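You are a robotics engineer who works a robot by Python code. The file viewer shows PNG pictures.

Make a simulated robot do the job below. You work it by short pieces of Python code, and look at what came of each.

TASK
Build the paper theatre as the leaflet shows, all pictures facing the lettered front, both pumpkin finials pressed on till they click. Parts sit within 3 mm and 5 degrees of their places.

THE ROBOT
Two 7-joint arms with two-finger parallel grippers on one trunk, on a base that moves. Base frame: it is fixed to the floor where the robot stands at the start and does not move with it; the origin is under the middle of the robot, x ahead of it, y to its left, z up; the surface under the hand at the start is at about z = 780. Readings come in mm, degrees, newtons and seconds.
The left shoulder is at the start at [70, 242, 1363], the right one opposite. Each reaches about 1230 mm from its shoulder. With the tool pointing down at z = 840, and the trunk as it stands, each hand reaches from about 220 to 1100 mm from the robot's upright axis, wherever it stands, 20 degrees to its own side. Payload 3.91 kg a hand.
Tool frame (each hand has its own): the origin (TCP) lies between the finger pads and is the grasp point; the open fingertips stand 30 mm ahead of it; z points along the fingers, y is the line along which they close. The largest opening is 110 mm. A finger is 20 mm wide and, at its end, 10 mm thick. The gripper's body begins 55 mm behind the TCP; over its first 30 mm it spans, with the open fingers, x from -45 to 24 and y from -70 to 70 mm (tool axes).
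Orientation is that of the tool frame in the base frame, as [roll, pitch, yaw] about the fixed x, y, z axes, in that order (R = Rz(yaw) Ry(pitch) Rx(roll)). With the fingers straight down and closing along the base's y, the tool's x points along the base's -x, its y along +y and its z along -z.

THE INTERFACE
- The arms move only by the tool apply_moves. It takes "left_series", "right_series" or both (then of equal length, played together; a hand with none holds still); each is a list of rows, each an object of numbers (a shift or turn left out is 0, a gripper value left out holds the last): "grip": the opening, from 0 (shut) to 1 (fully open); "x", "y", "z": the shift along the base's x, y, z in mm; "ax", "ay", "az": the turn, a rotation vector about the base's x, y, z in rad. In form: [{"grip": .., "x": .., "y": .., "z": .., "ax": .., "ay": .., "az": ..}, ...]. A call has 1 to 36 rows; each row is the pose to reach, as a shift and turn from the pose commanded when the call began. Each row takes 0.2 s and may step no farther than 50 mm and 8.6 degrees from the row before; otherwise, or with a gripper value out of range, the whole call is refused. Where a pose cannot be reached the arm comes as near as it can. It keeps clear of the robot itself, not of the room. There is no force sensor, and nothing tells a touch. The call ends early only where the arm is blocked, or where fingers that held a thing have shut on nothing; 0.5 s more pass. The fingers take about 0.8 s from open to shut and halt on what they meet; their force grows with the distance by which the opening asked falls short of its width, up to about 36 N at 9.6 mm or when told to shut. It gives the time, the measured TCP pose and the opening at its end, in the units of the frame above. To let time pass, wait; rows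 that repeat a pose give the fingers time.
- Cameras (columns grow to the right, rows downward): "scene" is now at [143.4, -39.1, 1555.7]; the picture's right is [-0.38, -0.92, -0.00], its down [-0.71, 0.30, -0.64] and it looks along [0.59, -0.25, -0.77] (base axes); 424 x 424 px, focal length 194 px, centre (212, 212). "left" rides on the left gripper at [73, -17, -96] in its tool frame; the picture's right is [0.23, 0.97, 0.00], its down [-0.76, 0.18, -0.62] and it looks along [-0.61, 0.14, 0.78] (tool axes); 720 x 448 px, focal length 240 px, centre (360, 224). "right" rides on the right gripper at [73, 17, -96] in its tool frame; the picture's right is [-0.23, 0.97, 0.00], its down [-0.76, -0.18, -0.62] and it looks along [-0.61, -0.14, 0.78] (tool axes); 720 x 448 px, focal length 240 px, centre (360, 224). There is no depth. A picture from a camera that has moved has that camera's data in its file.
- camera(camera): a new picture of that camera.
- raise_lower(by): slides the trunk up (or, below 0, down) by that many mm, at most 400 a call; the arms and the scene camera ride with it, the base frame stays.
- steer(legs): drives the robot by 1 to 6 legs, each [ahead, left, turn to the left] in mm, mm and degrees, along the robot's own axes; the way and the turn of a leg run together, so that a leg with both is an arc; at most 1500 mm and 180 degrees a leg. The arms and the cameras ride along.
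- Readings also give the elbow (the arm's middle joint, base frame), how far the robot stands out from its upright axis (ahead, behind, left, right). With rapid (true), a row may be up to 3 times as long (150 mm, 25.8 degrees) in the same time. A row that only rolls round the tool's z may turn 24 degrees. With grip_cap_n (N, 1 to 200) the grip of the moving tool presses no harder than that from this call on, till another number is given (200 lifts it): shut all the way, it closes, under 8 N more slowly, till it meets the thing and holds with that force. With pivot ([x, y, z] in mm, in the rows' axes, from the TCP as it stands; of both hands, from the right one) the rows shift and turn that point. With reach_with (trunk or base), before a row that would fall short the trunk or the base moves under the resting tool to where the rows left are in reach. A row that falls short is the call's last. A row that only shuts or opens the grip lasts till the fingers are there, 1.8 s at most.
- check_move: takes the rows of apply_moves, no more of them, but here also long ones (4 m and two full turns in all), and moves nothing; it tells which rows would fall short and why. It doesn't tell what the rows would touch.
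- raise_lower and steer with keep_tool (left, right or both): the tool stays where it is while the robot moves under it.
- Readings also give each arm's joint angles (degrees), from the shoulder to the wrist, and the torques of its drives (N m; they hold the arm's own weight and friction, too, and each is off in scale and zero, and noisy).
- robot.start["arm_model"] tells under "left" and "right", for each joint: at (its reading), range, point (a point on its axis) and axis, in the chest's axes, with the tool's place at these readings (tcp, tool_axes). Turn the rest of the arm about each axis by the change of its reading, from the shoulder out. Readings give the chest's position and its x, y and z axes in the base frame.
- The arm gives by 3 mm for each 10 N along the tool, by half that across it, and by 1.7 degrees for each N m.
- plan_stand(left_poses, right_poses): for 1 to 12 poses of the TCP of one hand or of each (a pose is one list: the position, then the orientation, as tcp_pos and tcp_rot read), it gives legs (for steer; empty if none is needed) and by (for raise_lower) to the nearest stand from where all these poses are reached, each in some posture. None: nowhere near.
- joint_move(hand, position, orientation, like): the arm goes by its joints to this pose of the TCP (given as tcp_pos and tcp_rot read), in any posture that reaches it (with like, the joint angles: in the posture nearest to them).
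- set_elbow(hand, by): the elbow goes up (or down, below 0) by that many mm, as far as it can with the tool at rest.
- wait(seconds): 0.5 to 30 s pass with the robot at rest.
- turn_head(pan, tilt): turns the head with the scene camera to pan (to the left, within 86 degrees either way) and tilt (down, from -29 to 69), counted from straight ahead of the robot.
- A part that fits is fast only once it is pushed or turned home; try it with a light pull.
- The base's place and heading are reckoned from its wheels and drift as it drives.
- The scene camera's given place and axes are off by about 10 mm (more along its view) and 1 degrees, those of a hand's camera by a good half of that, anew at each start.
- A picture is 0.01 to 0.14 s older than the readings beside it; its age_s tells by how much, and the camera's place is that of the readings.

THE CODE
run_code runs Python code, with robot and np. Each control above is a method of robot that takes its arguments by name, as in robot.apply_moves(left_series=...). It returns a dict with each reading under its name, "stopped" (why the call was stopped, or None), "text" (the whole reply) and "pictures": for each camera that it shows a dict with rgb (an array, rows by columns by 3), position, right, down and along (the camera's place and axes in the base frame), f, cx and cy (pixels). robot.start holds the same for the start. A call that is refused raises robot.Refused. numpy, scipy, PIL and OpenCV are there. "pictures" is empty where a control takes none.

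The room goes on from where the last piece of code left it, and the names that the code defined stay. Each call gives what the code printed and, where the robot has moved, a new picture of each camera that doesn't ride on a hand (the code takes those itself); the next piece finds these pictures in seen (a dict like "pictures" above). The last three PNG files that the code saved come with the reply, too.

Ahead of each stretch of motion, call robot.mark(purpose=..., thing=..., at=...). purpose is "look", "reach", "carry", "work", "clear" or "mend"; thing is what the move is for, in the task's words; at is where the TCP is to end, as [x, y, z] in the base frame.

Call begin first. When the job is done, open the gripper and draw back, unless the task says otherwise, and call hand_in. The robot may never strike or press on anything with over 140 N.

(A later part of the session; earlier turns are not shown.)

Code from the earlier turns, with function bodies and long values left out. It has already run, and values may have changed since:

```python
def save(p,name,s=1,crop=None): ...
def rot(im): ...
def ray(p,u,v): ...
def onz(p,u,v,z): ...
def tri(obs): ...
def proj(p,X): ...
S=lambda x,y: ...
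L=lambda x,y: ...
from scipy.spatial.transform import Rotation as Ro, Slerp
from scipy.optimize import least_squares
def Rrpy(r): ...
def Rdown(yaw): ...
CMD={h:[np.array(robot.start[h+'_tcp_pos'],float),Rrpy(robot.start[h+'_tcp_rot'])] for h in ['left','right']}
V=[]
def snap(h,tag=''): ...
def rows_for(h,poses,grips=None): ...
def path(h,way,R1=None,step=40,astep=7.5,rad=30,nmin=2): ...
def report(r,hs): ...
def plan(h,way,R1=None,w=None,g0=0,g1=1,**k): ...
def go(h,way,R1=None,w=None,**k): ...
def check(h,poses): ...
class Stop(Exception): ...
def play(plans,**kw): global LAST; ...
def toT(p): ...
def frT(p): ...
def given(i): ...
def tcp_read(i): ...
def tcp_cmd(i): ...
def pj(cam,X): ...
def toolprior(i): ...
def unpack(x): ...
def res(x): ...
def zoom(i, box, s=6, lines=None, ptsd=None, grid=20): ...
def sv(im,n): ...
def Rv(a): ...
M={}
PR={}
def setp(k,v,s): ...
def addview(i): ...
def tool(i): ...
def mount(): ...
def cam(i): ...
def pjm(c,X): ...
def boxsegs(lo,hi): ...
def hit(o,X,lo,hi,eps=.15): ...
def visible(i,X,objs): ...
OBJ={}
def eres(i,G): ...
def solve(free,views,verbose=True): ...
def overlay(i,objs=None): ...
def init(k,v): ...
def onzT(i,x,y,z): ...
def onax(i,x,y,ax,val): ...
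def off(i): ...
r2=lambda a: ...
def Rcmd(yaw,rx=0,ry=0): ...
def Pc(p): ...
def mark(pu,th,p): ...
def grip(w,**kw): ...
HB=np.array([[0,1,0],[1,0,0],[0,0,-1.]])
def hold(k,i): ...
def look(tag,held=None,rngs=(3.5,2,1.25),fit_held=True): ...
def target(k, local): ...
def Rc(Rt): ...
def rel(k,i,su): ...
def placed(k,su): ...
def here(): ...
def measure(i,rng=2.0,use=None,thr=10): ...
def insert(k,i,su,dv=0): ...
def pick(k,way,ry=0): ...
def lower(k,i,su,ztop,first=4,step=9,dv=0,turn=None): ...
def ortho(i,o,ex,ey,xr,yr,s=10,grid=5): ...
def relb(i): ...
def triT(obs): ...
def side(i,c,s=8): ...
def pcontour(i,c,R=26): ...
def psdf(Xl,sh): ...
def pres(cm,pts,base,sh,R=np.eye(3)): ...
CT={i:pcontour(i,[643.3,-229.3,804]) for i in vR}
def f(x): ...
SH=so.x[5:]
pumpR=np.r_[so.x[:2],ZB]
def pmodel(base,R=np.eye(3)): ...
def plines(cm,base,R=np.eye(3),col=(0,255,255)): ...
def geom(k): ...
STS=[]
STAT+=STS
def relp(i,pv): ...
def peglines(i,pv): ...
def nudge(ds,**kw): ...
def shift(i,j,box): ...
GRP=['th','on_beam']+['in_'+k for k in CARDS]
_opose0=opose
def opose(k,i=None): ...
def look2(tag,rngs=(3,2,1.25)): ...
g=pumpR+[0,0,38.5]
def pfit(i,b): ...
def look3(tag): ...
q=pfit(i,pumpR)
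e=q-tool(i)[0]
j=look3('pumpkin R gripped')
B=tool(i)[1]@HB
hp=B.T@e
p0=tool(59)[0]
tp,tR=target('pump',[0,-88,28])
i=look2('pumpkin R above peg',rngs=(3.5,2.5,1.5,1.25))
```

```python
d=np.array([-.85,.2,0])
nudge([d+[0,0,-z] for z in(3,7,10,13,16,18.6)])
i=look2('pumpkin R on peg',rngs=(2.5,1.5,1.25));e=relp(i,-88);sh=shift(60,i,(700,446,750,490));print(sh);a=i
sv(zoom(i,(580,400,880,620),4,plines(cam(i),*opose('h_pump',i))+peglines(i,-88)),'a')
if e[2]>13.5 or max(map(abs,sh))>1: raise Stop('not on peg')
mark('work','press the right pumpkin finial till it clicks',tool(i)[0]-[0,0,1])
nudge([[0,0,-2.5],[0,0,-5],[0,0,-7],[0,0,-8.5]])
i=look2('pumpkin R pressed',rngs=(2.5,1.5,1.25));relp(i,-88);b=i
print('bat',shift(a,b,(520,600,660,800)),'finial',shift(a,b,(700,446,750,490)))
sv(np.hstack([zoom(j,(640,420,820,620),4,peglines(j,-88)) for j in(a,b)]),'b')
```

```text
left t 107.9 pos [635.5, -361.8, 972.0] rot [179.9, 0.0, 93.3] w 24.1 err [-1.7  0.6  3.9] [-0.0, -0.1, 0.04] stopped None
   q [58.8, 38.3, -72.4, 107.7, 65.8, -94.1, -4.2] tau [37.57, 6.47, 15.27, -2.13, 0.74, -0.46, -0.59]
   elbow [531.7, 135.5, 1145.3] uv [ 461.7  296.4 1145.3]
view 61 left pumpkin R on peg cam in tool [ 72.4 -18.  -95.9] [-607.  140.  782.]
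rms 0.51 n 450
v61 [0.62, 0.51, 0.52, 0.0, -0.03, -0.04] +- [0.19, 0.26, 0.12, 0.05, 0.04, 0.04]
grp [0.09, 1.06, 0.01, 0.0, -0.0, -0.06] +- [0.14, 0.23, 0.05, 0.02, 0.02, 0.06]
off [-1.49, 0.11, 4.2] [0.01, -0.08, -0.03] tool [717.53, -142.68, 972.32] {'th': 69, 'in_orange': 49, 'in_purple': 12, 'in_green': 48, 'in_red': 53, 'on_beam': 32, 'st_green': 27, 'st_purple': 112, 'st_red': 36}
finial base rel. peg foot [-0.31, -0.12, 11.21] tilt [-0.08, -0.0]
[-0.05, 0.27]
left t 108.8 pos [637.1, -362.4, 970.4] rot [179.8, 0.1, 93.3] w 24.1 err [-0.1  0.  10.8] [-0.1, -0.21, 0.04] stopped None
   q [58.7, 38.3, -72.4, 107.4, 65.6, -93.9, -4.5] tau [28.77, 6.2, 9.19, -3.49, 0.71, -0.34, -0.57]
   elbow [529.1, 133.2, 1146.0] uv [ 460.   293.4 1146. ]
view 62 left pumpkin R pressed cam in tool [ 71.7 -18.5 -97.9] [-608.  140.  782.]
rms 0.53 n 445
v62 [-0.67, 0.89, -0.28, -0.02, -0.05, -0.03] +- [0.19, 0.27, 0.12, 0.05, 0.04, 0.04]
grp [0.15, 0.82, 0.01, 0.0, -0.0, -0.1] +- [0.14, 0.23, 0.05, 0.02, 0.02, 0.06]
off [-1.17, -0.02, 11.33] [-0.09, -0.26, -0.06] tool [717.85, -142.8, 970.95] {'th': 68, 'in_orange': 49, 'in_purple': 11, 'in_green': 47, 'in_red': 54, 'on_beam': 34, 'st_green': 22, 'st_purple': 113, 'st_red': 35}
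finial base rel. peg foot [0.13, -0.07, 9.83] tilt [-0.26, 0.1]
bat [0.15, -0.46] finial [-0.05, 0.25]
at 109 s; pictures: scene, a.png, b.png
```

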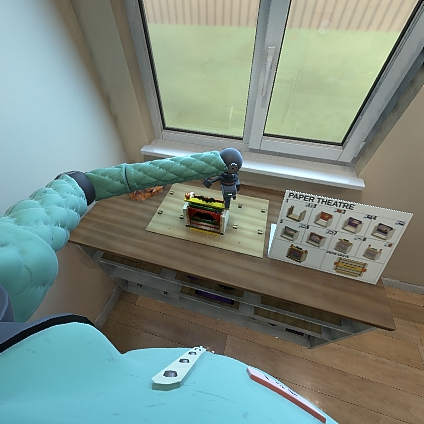

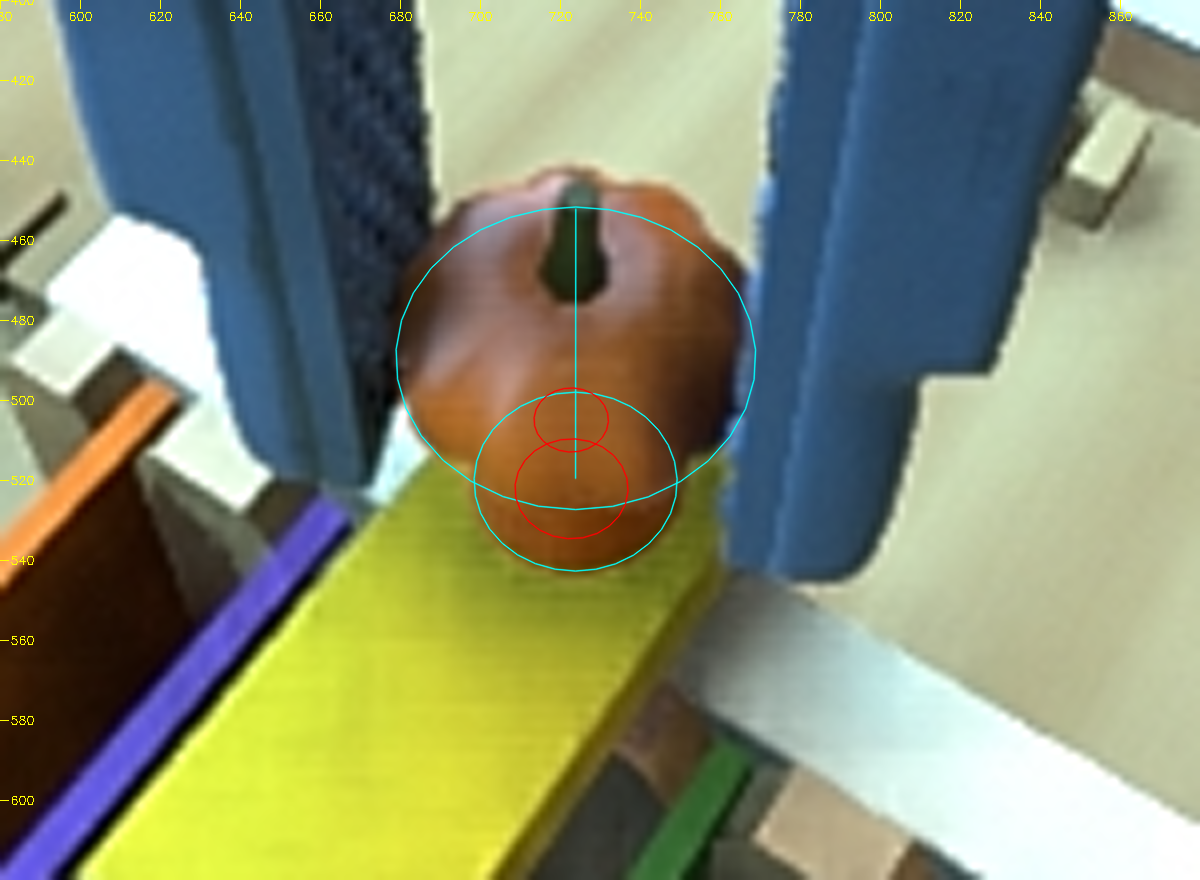

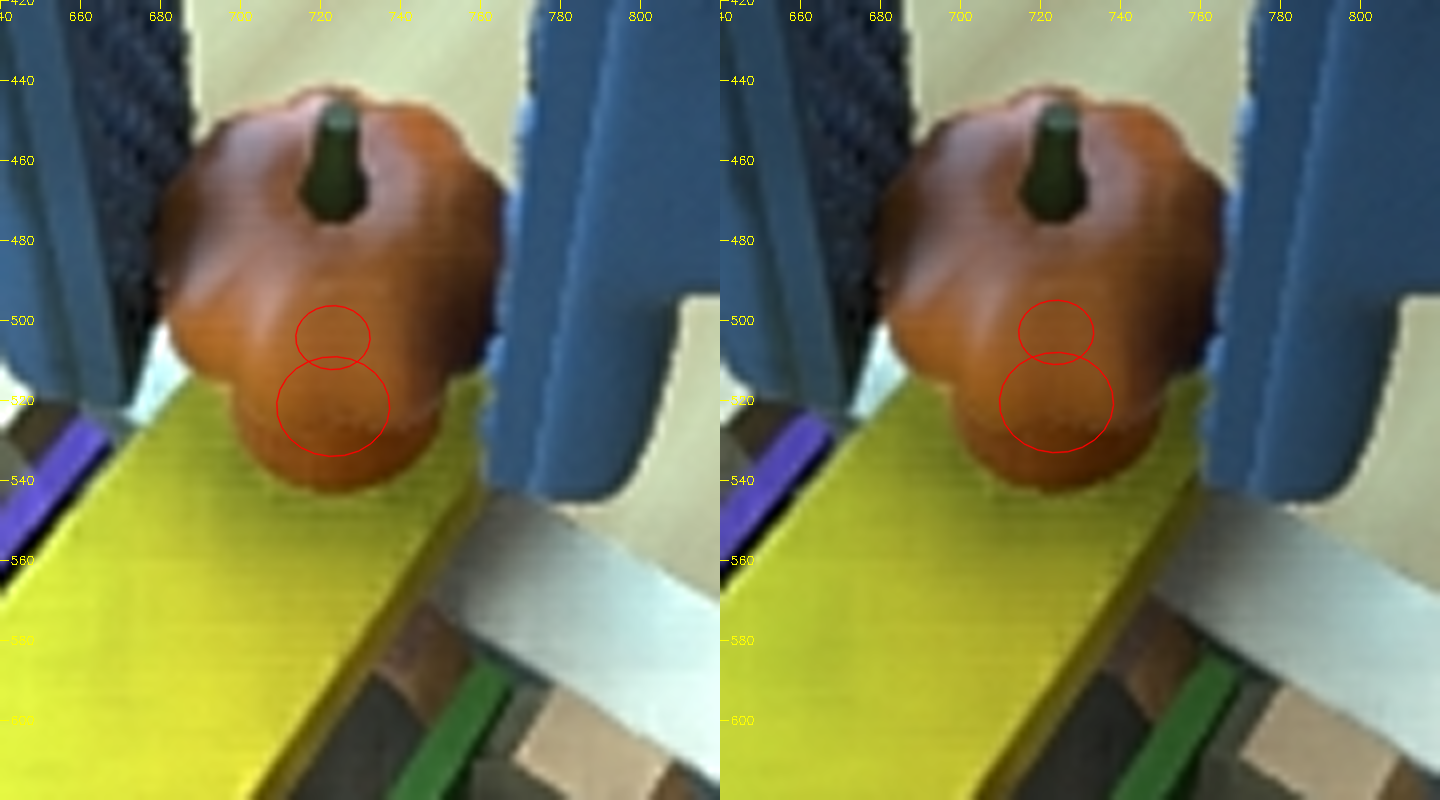

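```python
mark('work','light pull on the right pumpkin finial',tool(62)[0])
nudge([[0,0,4],[0,0,8],[0,0,11],[0,0,12.6]])
i=look3('pumpkin R pulled');print('hand rose',r2(tool(i)[0]-tool(62)[0]))
g0=M['grp'].copy();pr0=PR['grp'];PR['grp']=(g0.copy(),np.array([3,3,3,1,1,1.5]))
for rg in (3.5,2.5,1.5,1.25):measure(i,rg);solve(['v%d'%i,'grp'],[i],rg==1.25)
relp(i,-88);print('hand rose',r2(tool(i)[0]-tool(62)[0]))
print('wall top',shift(62,i,(770,560,890,660)),'detent ref',shift(62,61,(770,560,890,660)),'stand',shift(62,i,(450,490,540,580)))
sv(zoom(i,(300,280,1100,896),1.9,overlay(i)),'a')
M['grp']=g0;PR['grp']=pr0
```

```text
left t 110.0 pos [636.6, -361.5, 972.8] rot [180.0, 0.0, 93.4] w 24.1 err [-0.6  0.9  0.6] [-0.01, -0.0, 0.14] stopped None
   q [58.8, 38.3, -72.3, 107.8, 65.9, -94.3, -4.2] tau [43.59, 3.05, 22.34, 0.25, 0.75, -0.23, -0.4]
   elbow [531.1, 134.6, 1145.3] uv [ 461.5  295.4 1145.3]
view 63 left pumpkin R pulled cam in tool [ 72.  -17.5 -95.5] [-607.  141.  782.]
rms 0.43 n 177
v63 [-0.35, 0.27, 0.33, -0.01, 0.0, -0.09] +- [0.27, 0.28, 0.27, 0.05, 0.07, 0.04]
off [-1.15, 0.4, 0.53] [-0.02, -0.02, -0.03] tool [717.87, -142.38, 972.75]
hand rose [0.02, 0.42, 1.8]
rms 0.5 n 449
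v63 [-0.34, 0.29, 0.3, -0.01, 0.0, -0.09] +- [0.27, 0.28, 0.27, 0.05, 0.07, 0.04]
grp [-0.05, 1.04, 1.28, -0.22, 0.03, -0.0] +- [0.21, 0.26, 0.28, 0.15, 0.08, 0.07]
finial base rel. peg foot [0.06, 0.15, 9.99] tilt [-0.06, -0.19]
hand rose [0.03, 0.43, 1.77]
wall top [-0.1, -0.41] detent ref [-1.46, 0.37] stand [0.47, -0.32]
at 110 s; pictures: scene, a.png
```

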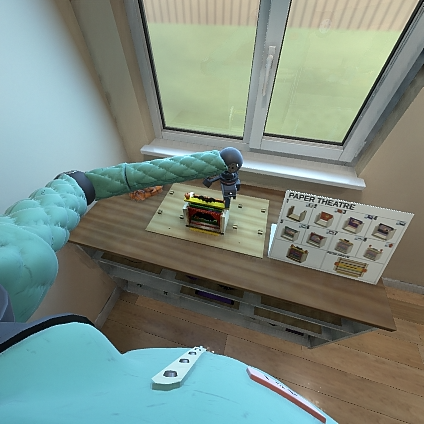

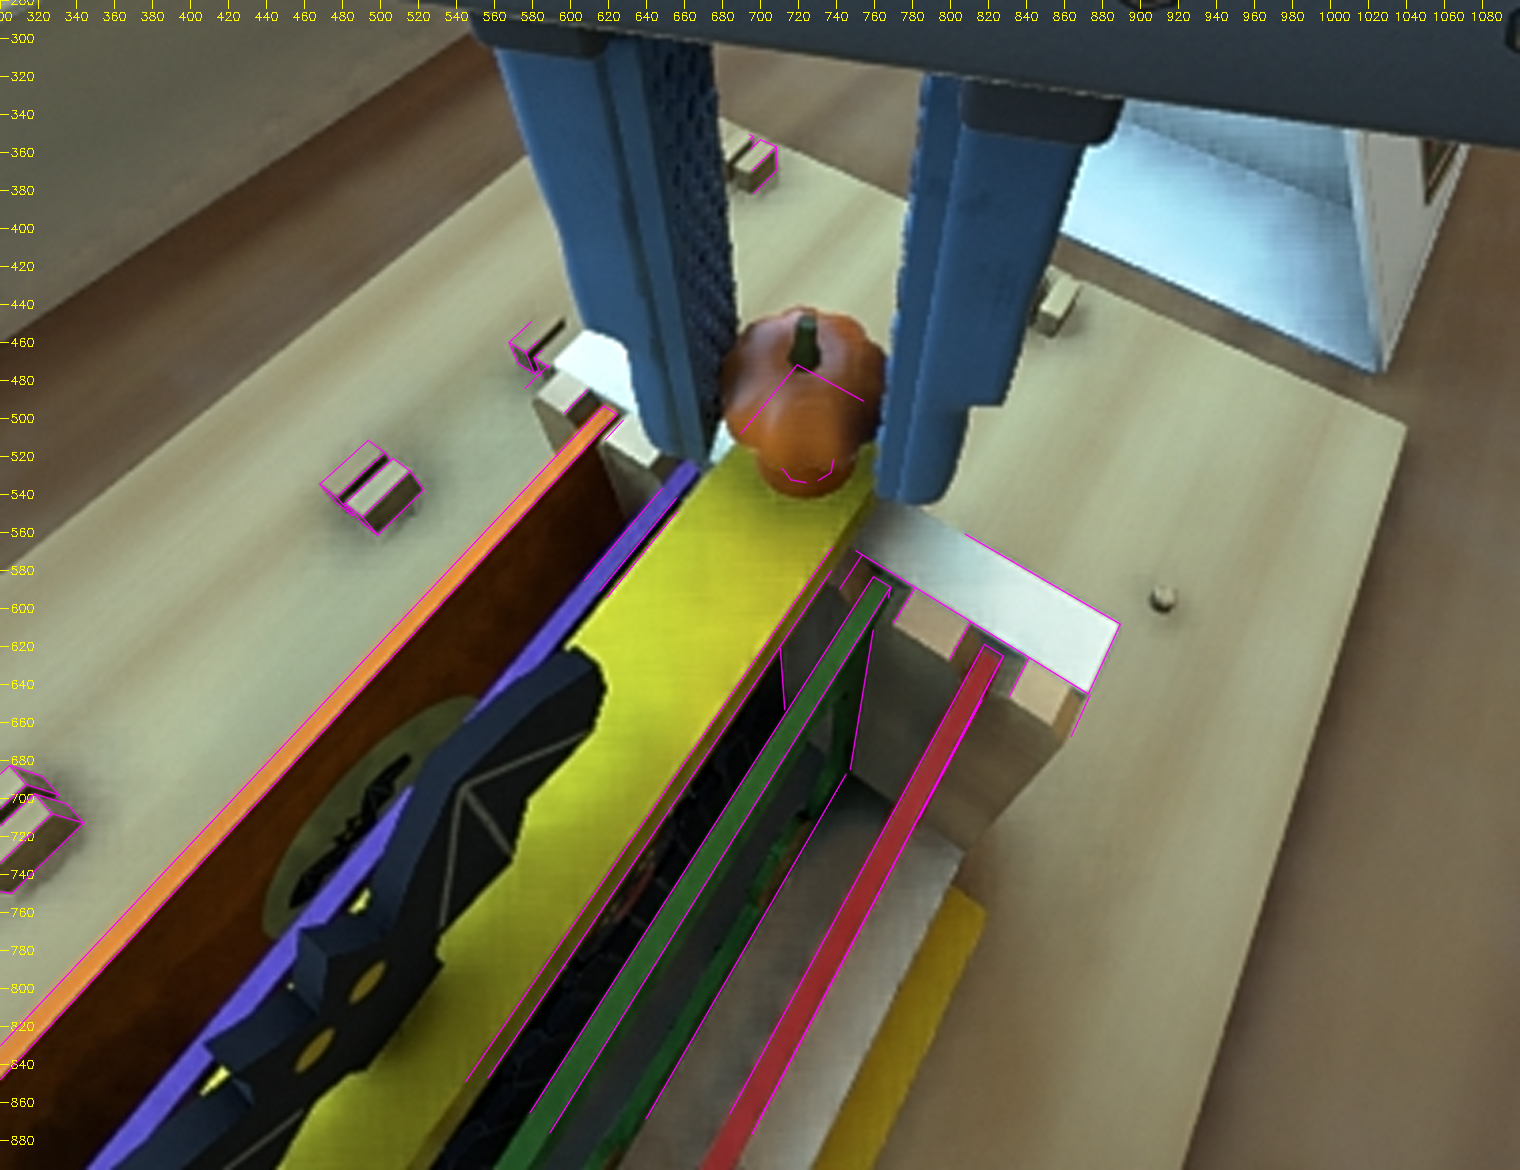

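```python
nudge([[0,0,-2],[0,0,-4]])
fin=np.array([600,-45,1045.])
mark('clear','finished paper theatre',fin)
grip(42)
p0=here()
go('left',[Pc([p0[0],p0[1],1040]),Pc(fin)],Rcmd(85),w=110,g0=.25,g1=.9,step=28,astep=6.5,rad=25)
i=look2('final',rngs=(3.5,2.5,1.5,1.25));iF=i
save(rot(V[i]['rgb']),'a.png',2)
tp,tR=opose('th')
sv(zoom(i,(460,300,1040,760),2.6,plines(cam(i),tp+tR@[0,88,10])+plines(cam(i),tp+tR@[0,-88,10])+overlay(i)),'b')
j=snap('scene');save(V[j],'c.png',5,(110,150,424,300))
```

```text
left t 110.6 pos [636.2, -364.2, 971.8] rot [179.9, 0.0, 93.3] w 24.1 err [-1.  -1.8  3.6] [-0.0, -0.1, 0.04] stopped None
   q [58.7, 38.3, -72.3, 107.7, 65.7, -94.2, -4.2] tau [41.7, 6.66, 19.35, -0.49, 0.57, -1.03, -0.56]
   elbow [530.3, 133.0, 1142.2] uv [ 461.2  293.6 1142.2]
left t 111.1 pos [636.1, -362.2, 971.3] rot [179.7, 0.0, 93.2] w 42.3 err [-1.1  0.2  3.1] [0.01, -0.3, -0.06] stopped None
   q [58.7, 38.3, -72.4, 107.8, 65.7, -94.3, -4.2] tau [39.72, 3.2, 20.34, -1.82, 0.76, -0.01, -0.51]
   elbow [530.6, 133.8, 1142.3] uv [ 461.2  294.4 1142.3]
left t 113.8 pos [554.3, -233.1, 1046.0] rot [179.9, 0.2, 156.5] w 109.9 err [-2.6 -0.7  3.4] [0.01, -0.22, -0.1] stopped None
   q [51.4, 52.2, -60.5, 127.2, 69.6, -101.1, 61.3] tau [32.23, 12.44, 17.11, -2.07, 0.62, -0.28, -0.73]
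   elbow [467.0, 262.3, 1154.4] uv [ 360.3  396.3 1154.4]
view 64 left final cam in tool [ 72.1 -16.9 -95.5] [-607.  144.  781.]
rms 0.44 n 481
v64 [-0.36, 0.49, -0.4, 0.07, -0.03, -0.05] +- [0.26, 0.42, 0.16, 0.05, 0.05, 0.04]
grp [-0.18, -1.31, 0.0, -0.0, 0.0, -0.33] +- [0.17, 0.25, 0.05, 0.02, 0.02, 0.06]
off [-2.09, -0.75, 2.65] [0.22, -0.27, -0.14] tool [599.71, -45.45, 1045.25] {'th': 115, 'in_orange': 16, 'in_green': 60, 'in_red': 86, 'on_beam': 72, 'st_orange': 70, 'st_black': 50}
at 114 s; pictures: scene, a.png, b.png, c.png
```

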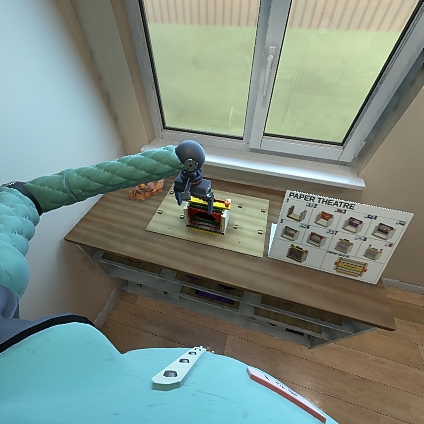

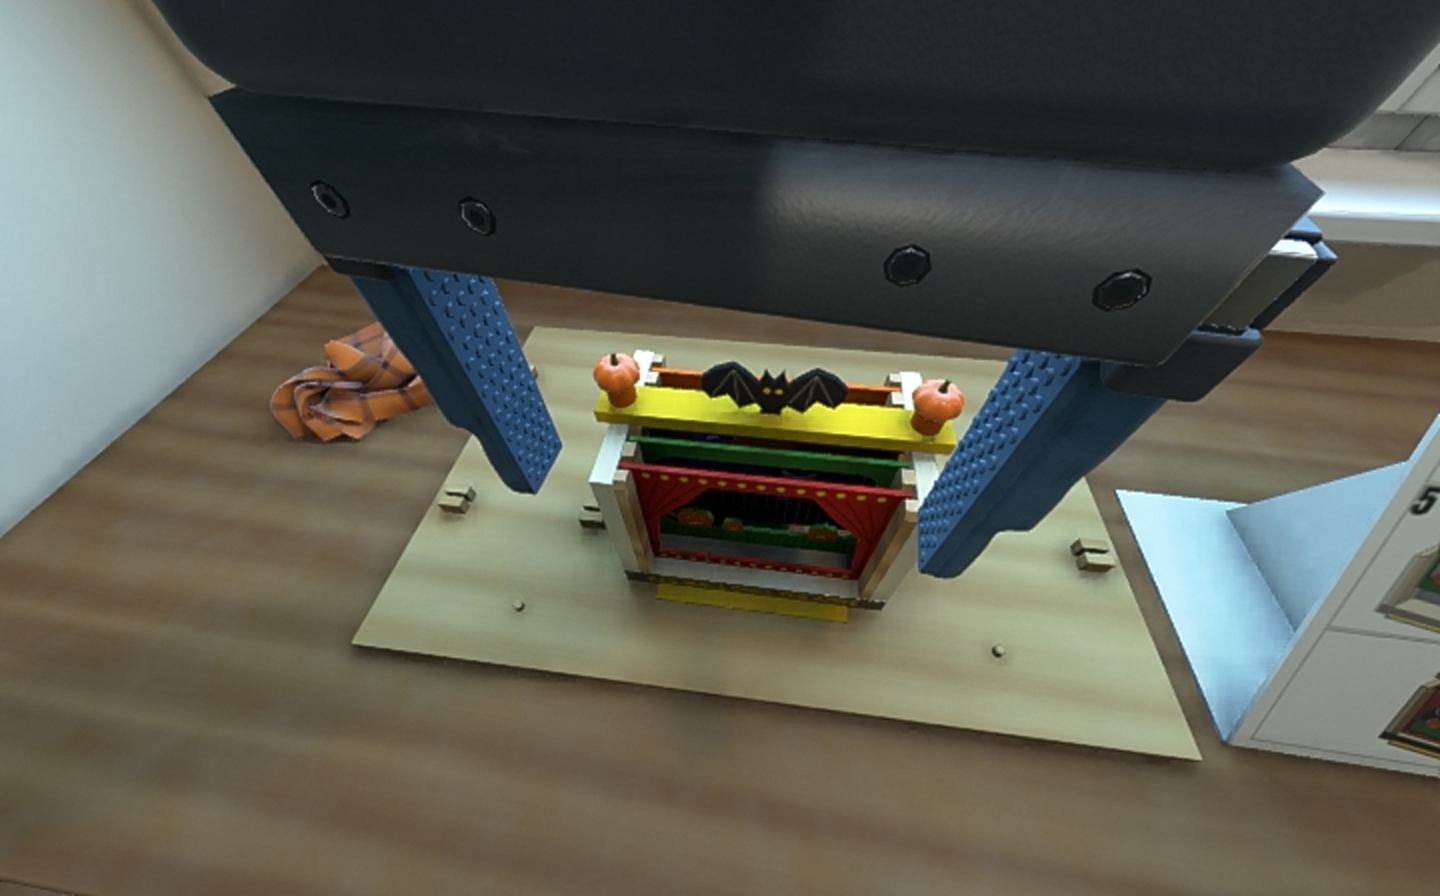

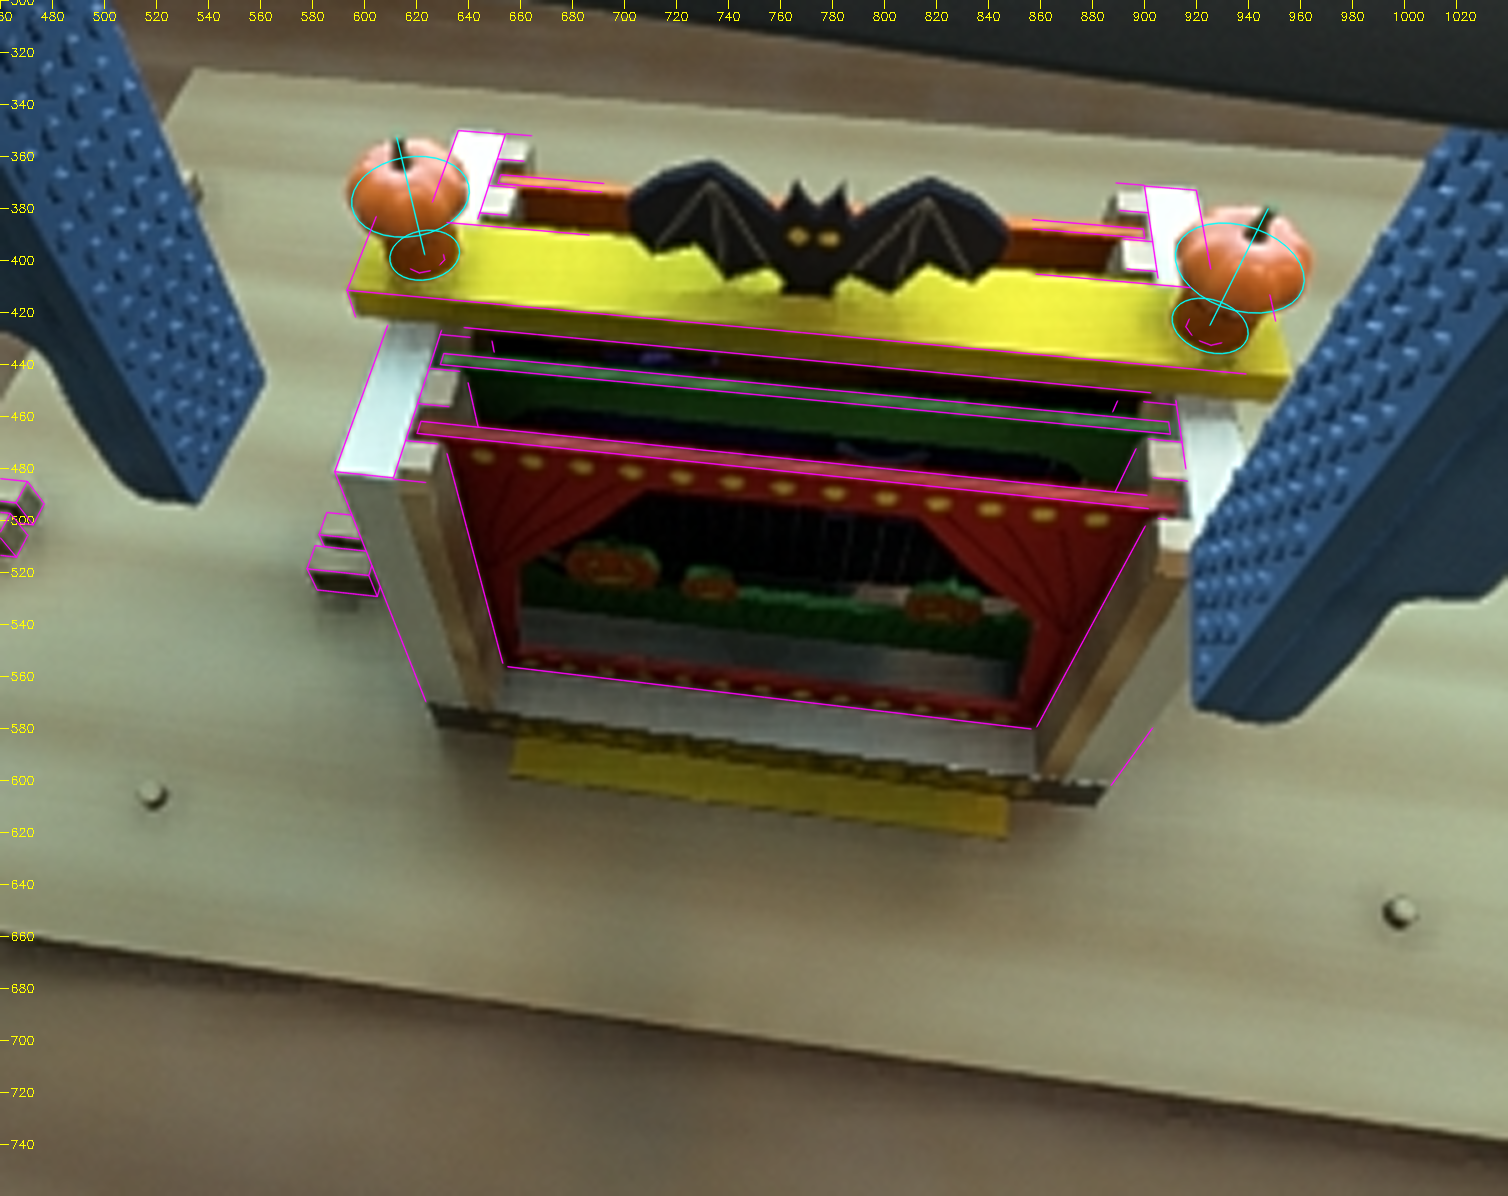

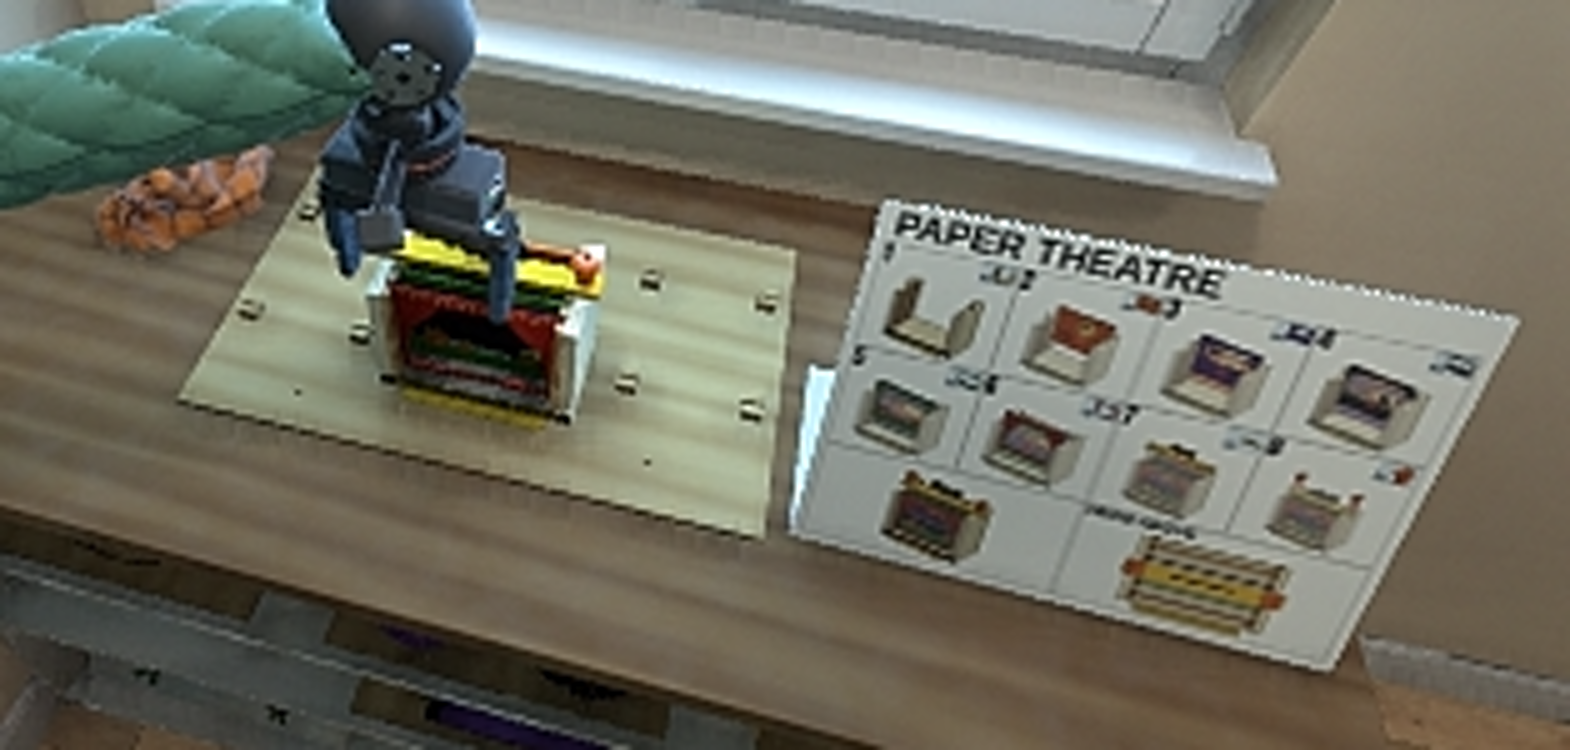

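```python
tp,tR=opose('th')
ims=[ortho(iF,tp+tR@[0,pv,10],-tR[:,1],-tR[:,2],(-22,22),(-45,30),13) for pv in(88,-88)]
sv(np.hstack([ims[0],ims[1]]),'a')
print(tR.T@(cam(iF)[0]-tp))
for im in ims:
    f_=im.astype(float);sub=f_[int(5*13):int(22*13),int(16*13):int(28*13)];w=np.clip(110-sub[...,0],0,None)*(sub[...,2]<200)
    ys,xs=np.mgrid[:w.shape[0],:w.shape[1]];print('stem centre: side',round((xs*w).sum()/w.sum()/13-6,2),'height',round(40-(ys*w).sum()/w.sum()/13,2))
keep={k:M[k].copy() for k in GRP}
for k in GRP[1:]:PR[k]=(M[k].copy(),np.array([.4,1,3,1,.4,.4]))
for rg in(2,1.25):measure(iF,rg);solve(['on_beam','in_red','in_green','in_orange'],[iF],False)
p,R=_opose0('th')
for k in GRP[1:]:print(k,r2(R.T@(M[k][:3]-p)),r2(M[k][3:]-M['th'][3:]))
```

```text
[-192.2    2.4  216.9]
stem centre: side -0.24 height 29.57
stem centre: side 0.18 height 29.64
on_beam [-0.41, -0.26, 9.51] [-0.1, -0.12, -0.09]
in_orange [39.55, -0.24, -1.79] [-0.04, 0.07, 0.01]
in_green [-19.95, -0.01, -2.26] [0.06, -0.05, 0.12]
in_purple [19.59, 0.27, -1.99] [0.02, -0.15, -0.0]
in_red [-40.15, -0.0, -1.92] [0.01, 0.08, 0.08]
in_black [-0.13, 0.17, -1.9] [-0.02, -0.04, 0.01]
at 114 s; pictures: a.png
```

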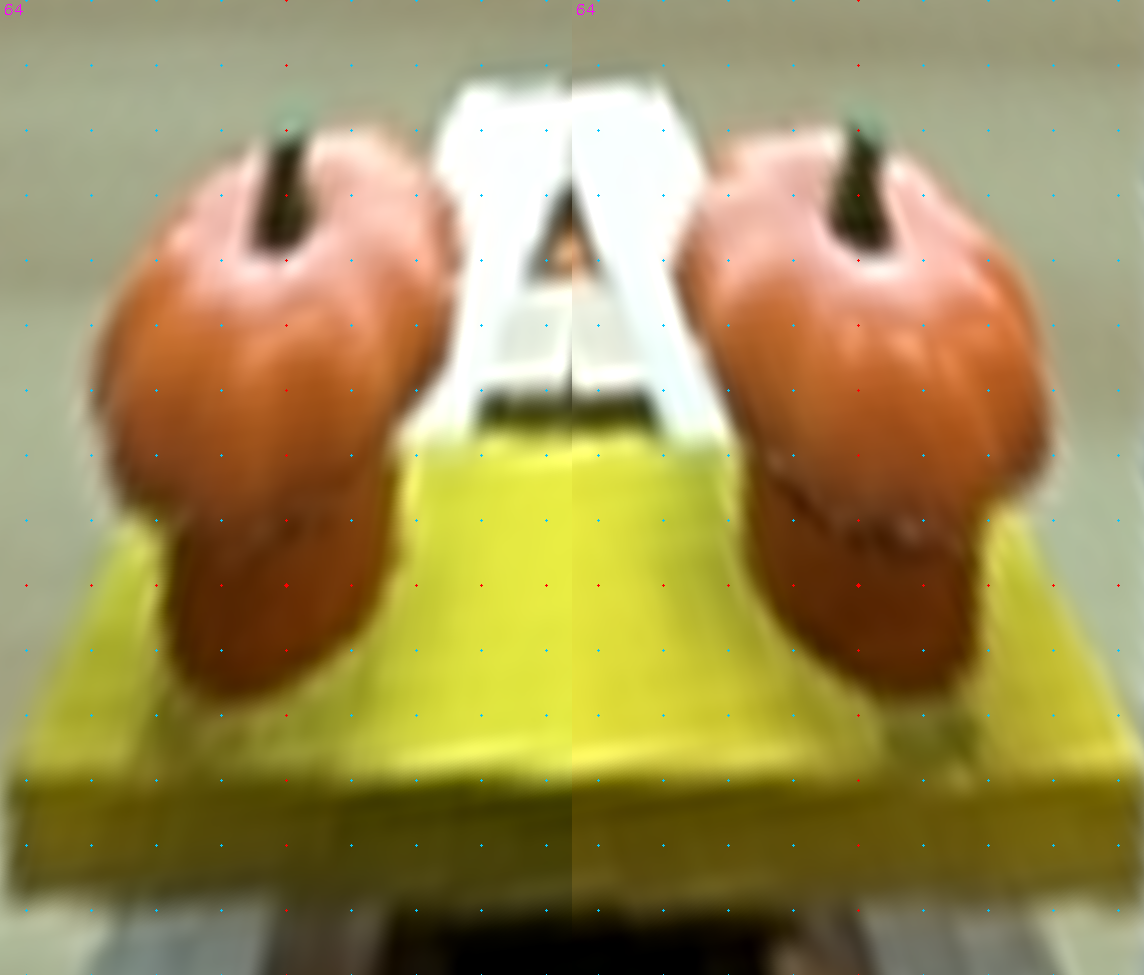

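Request:
hand_in()

```text
Handed in.
```

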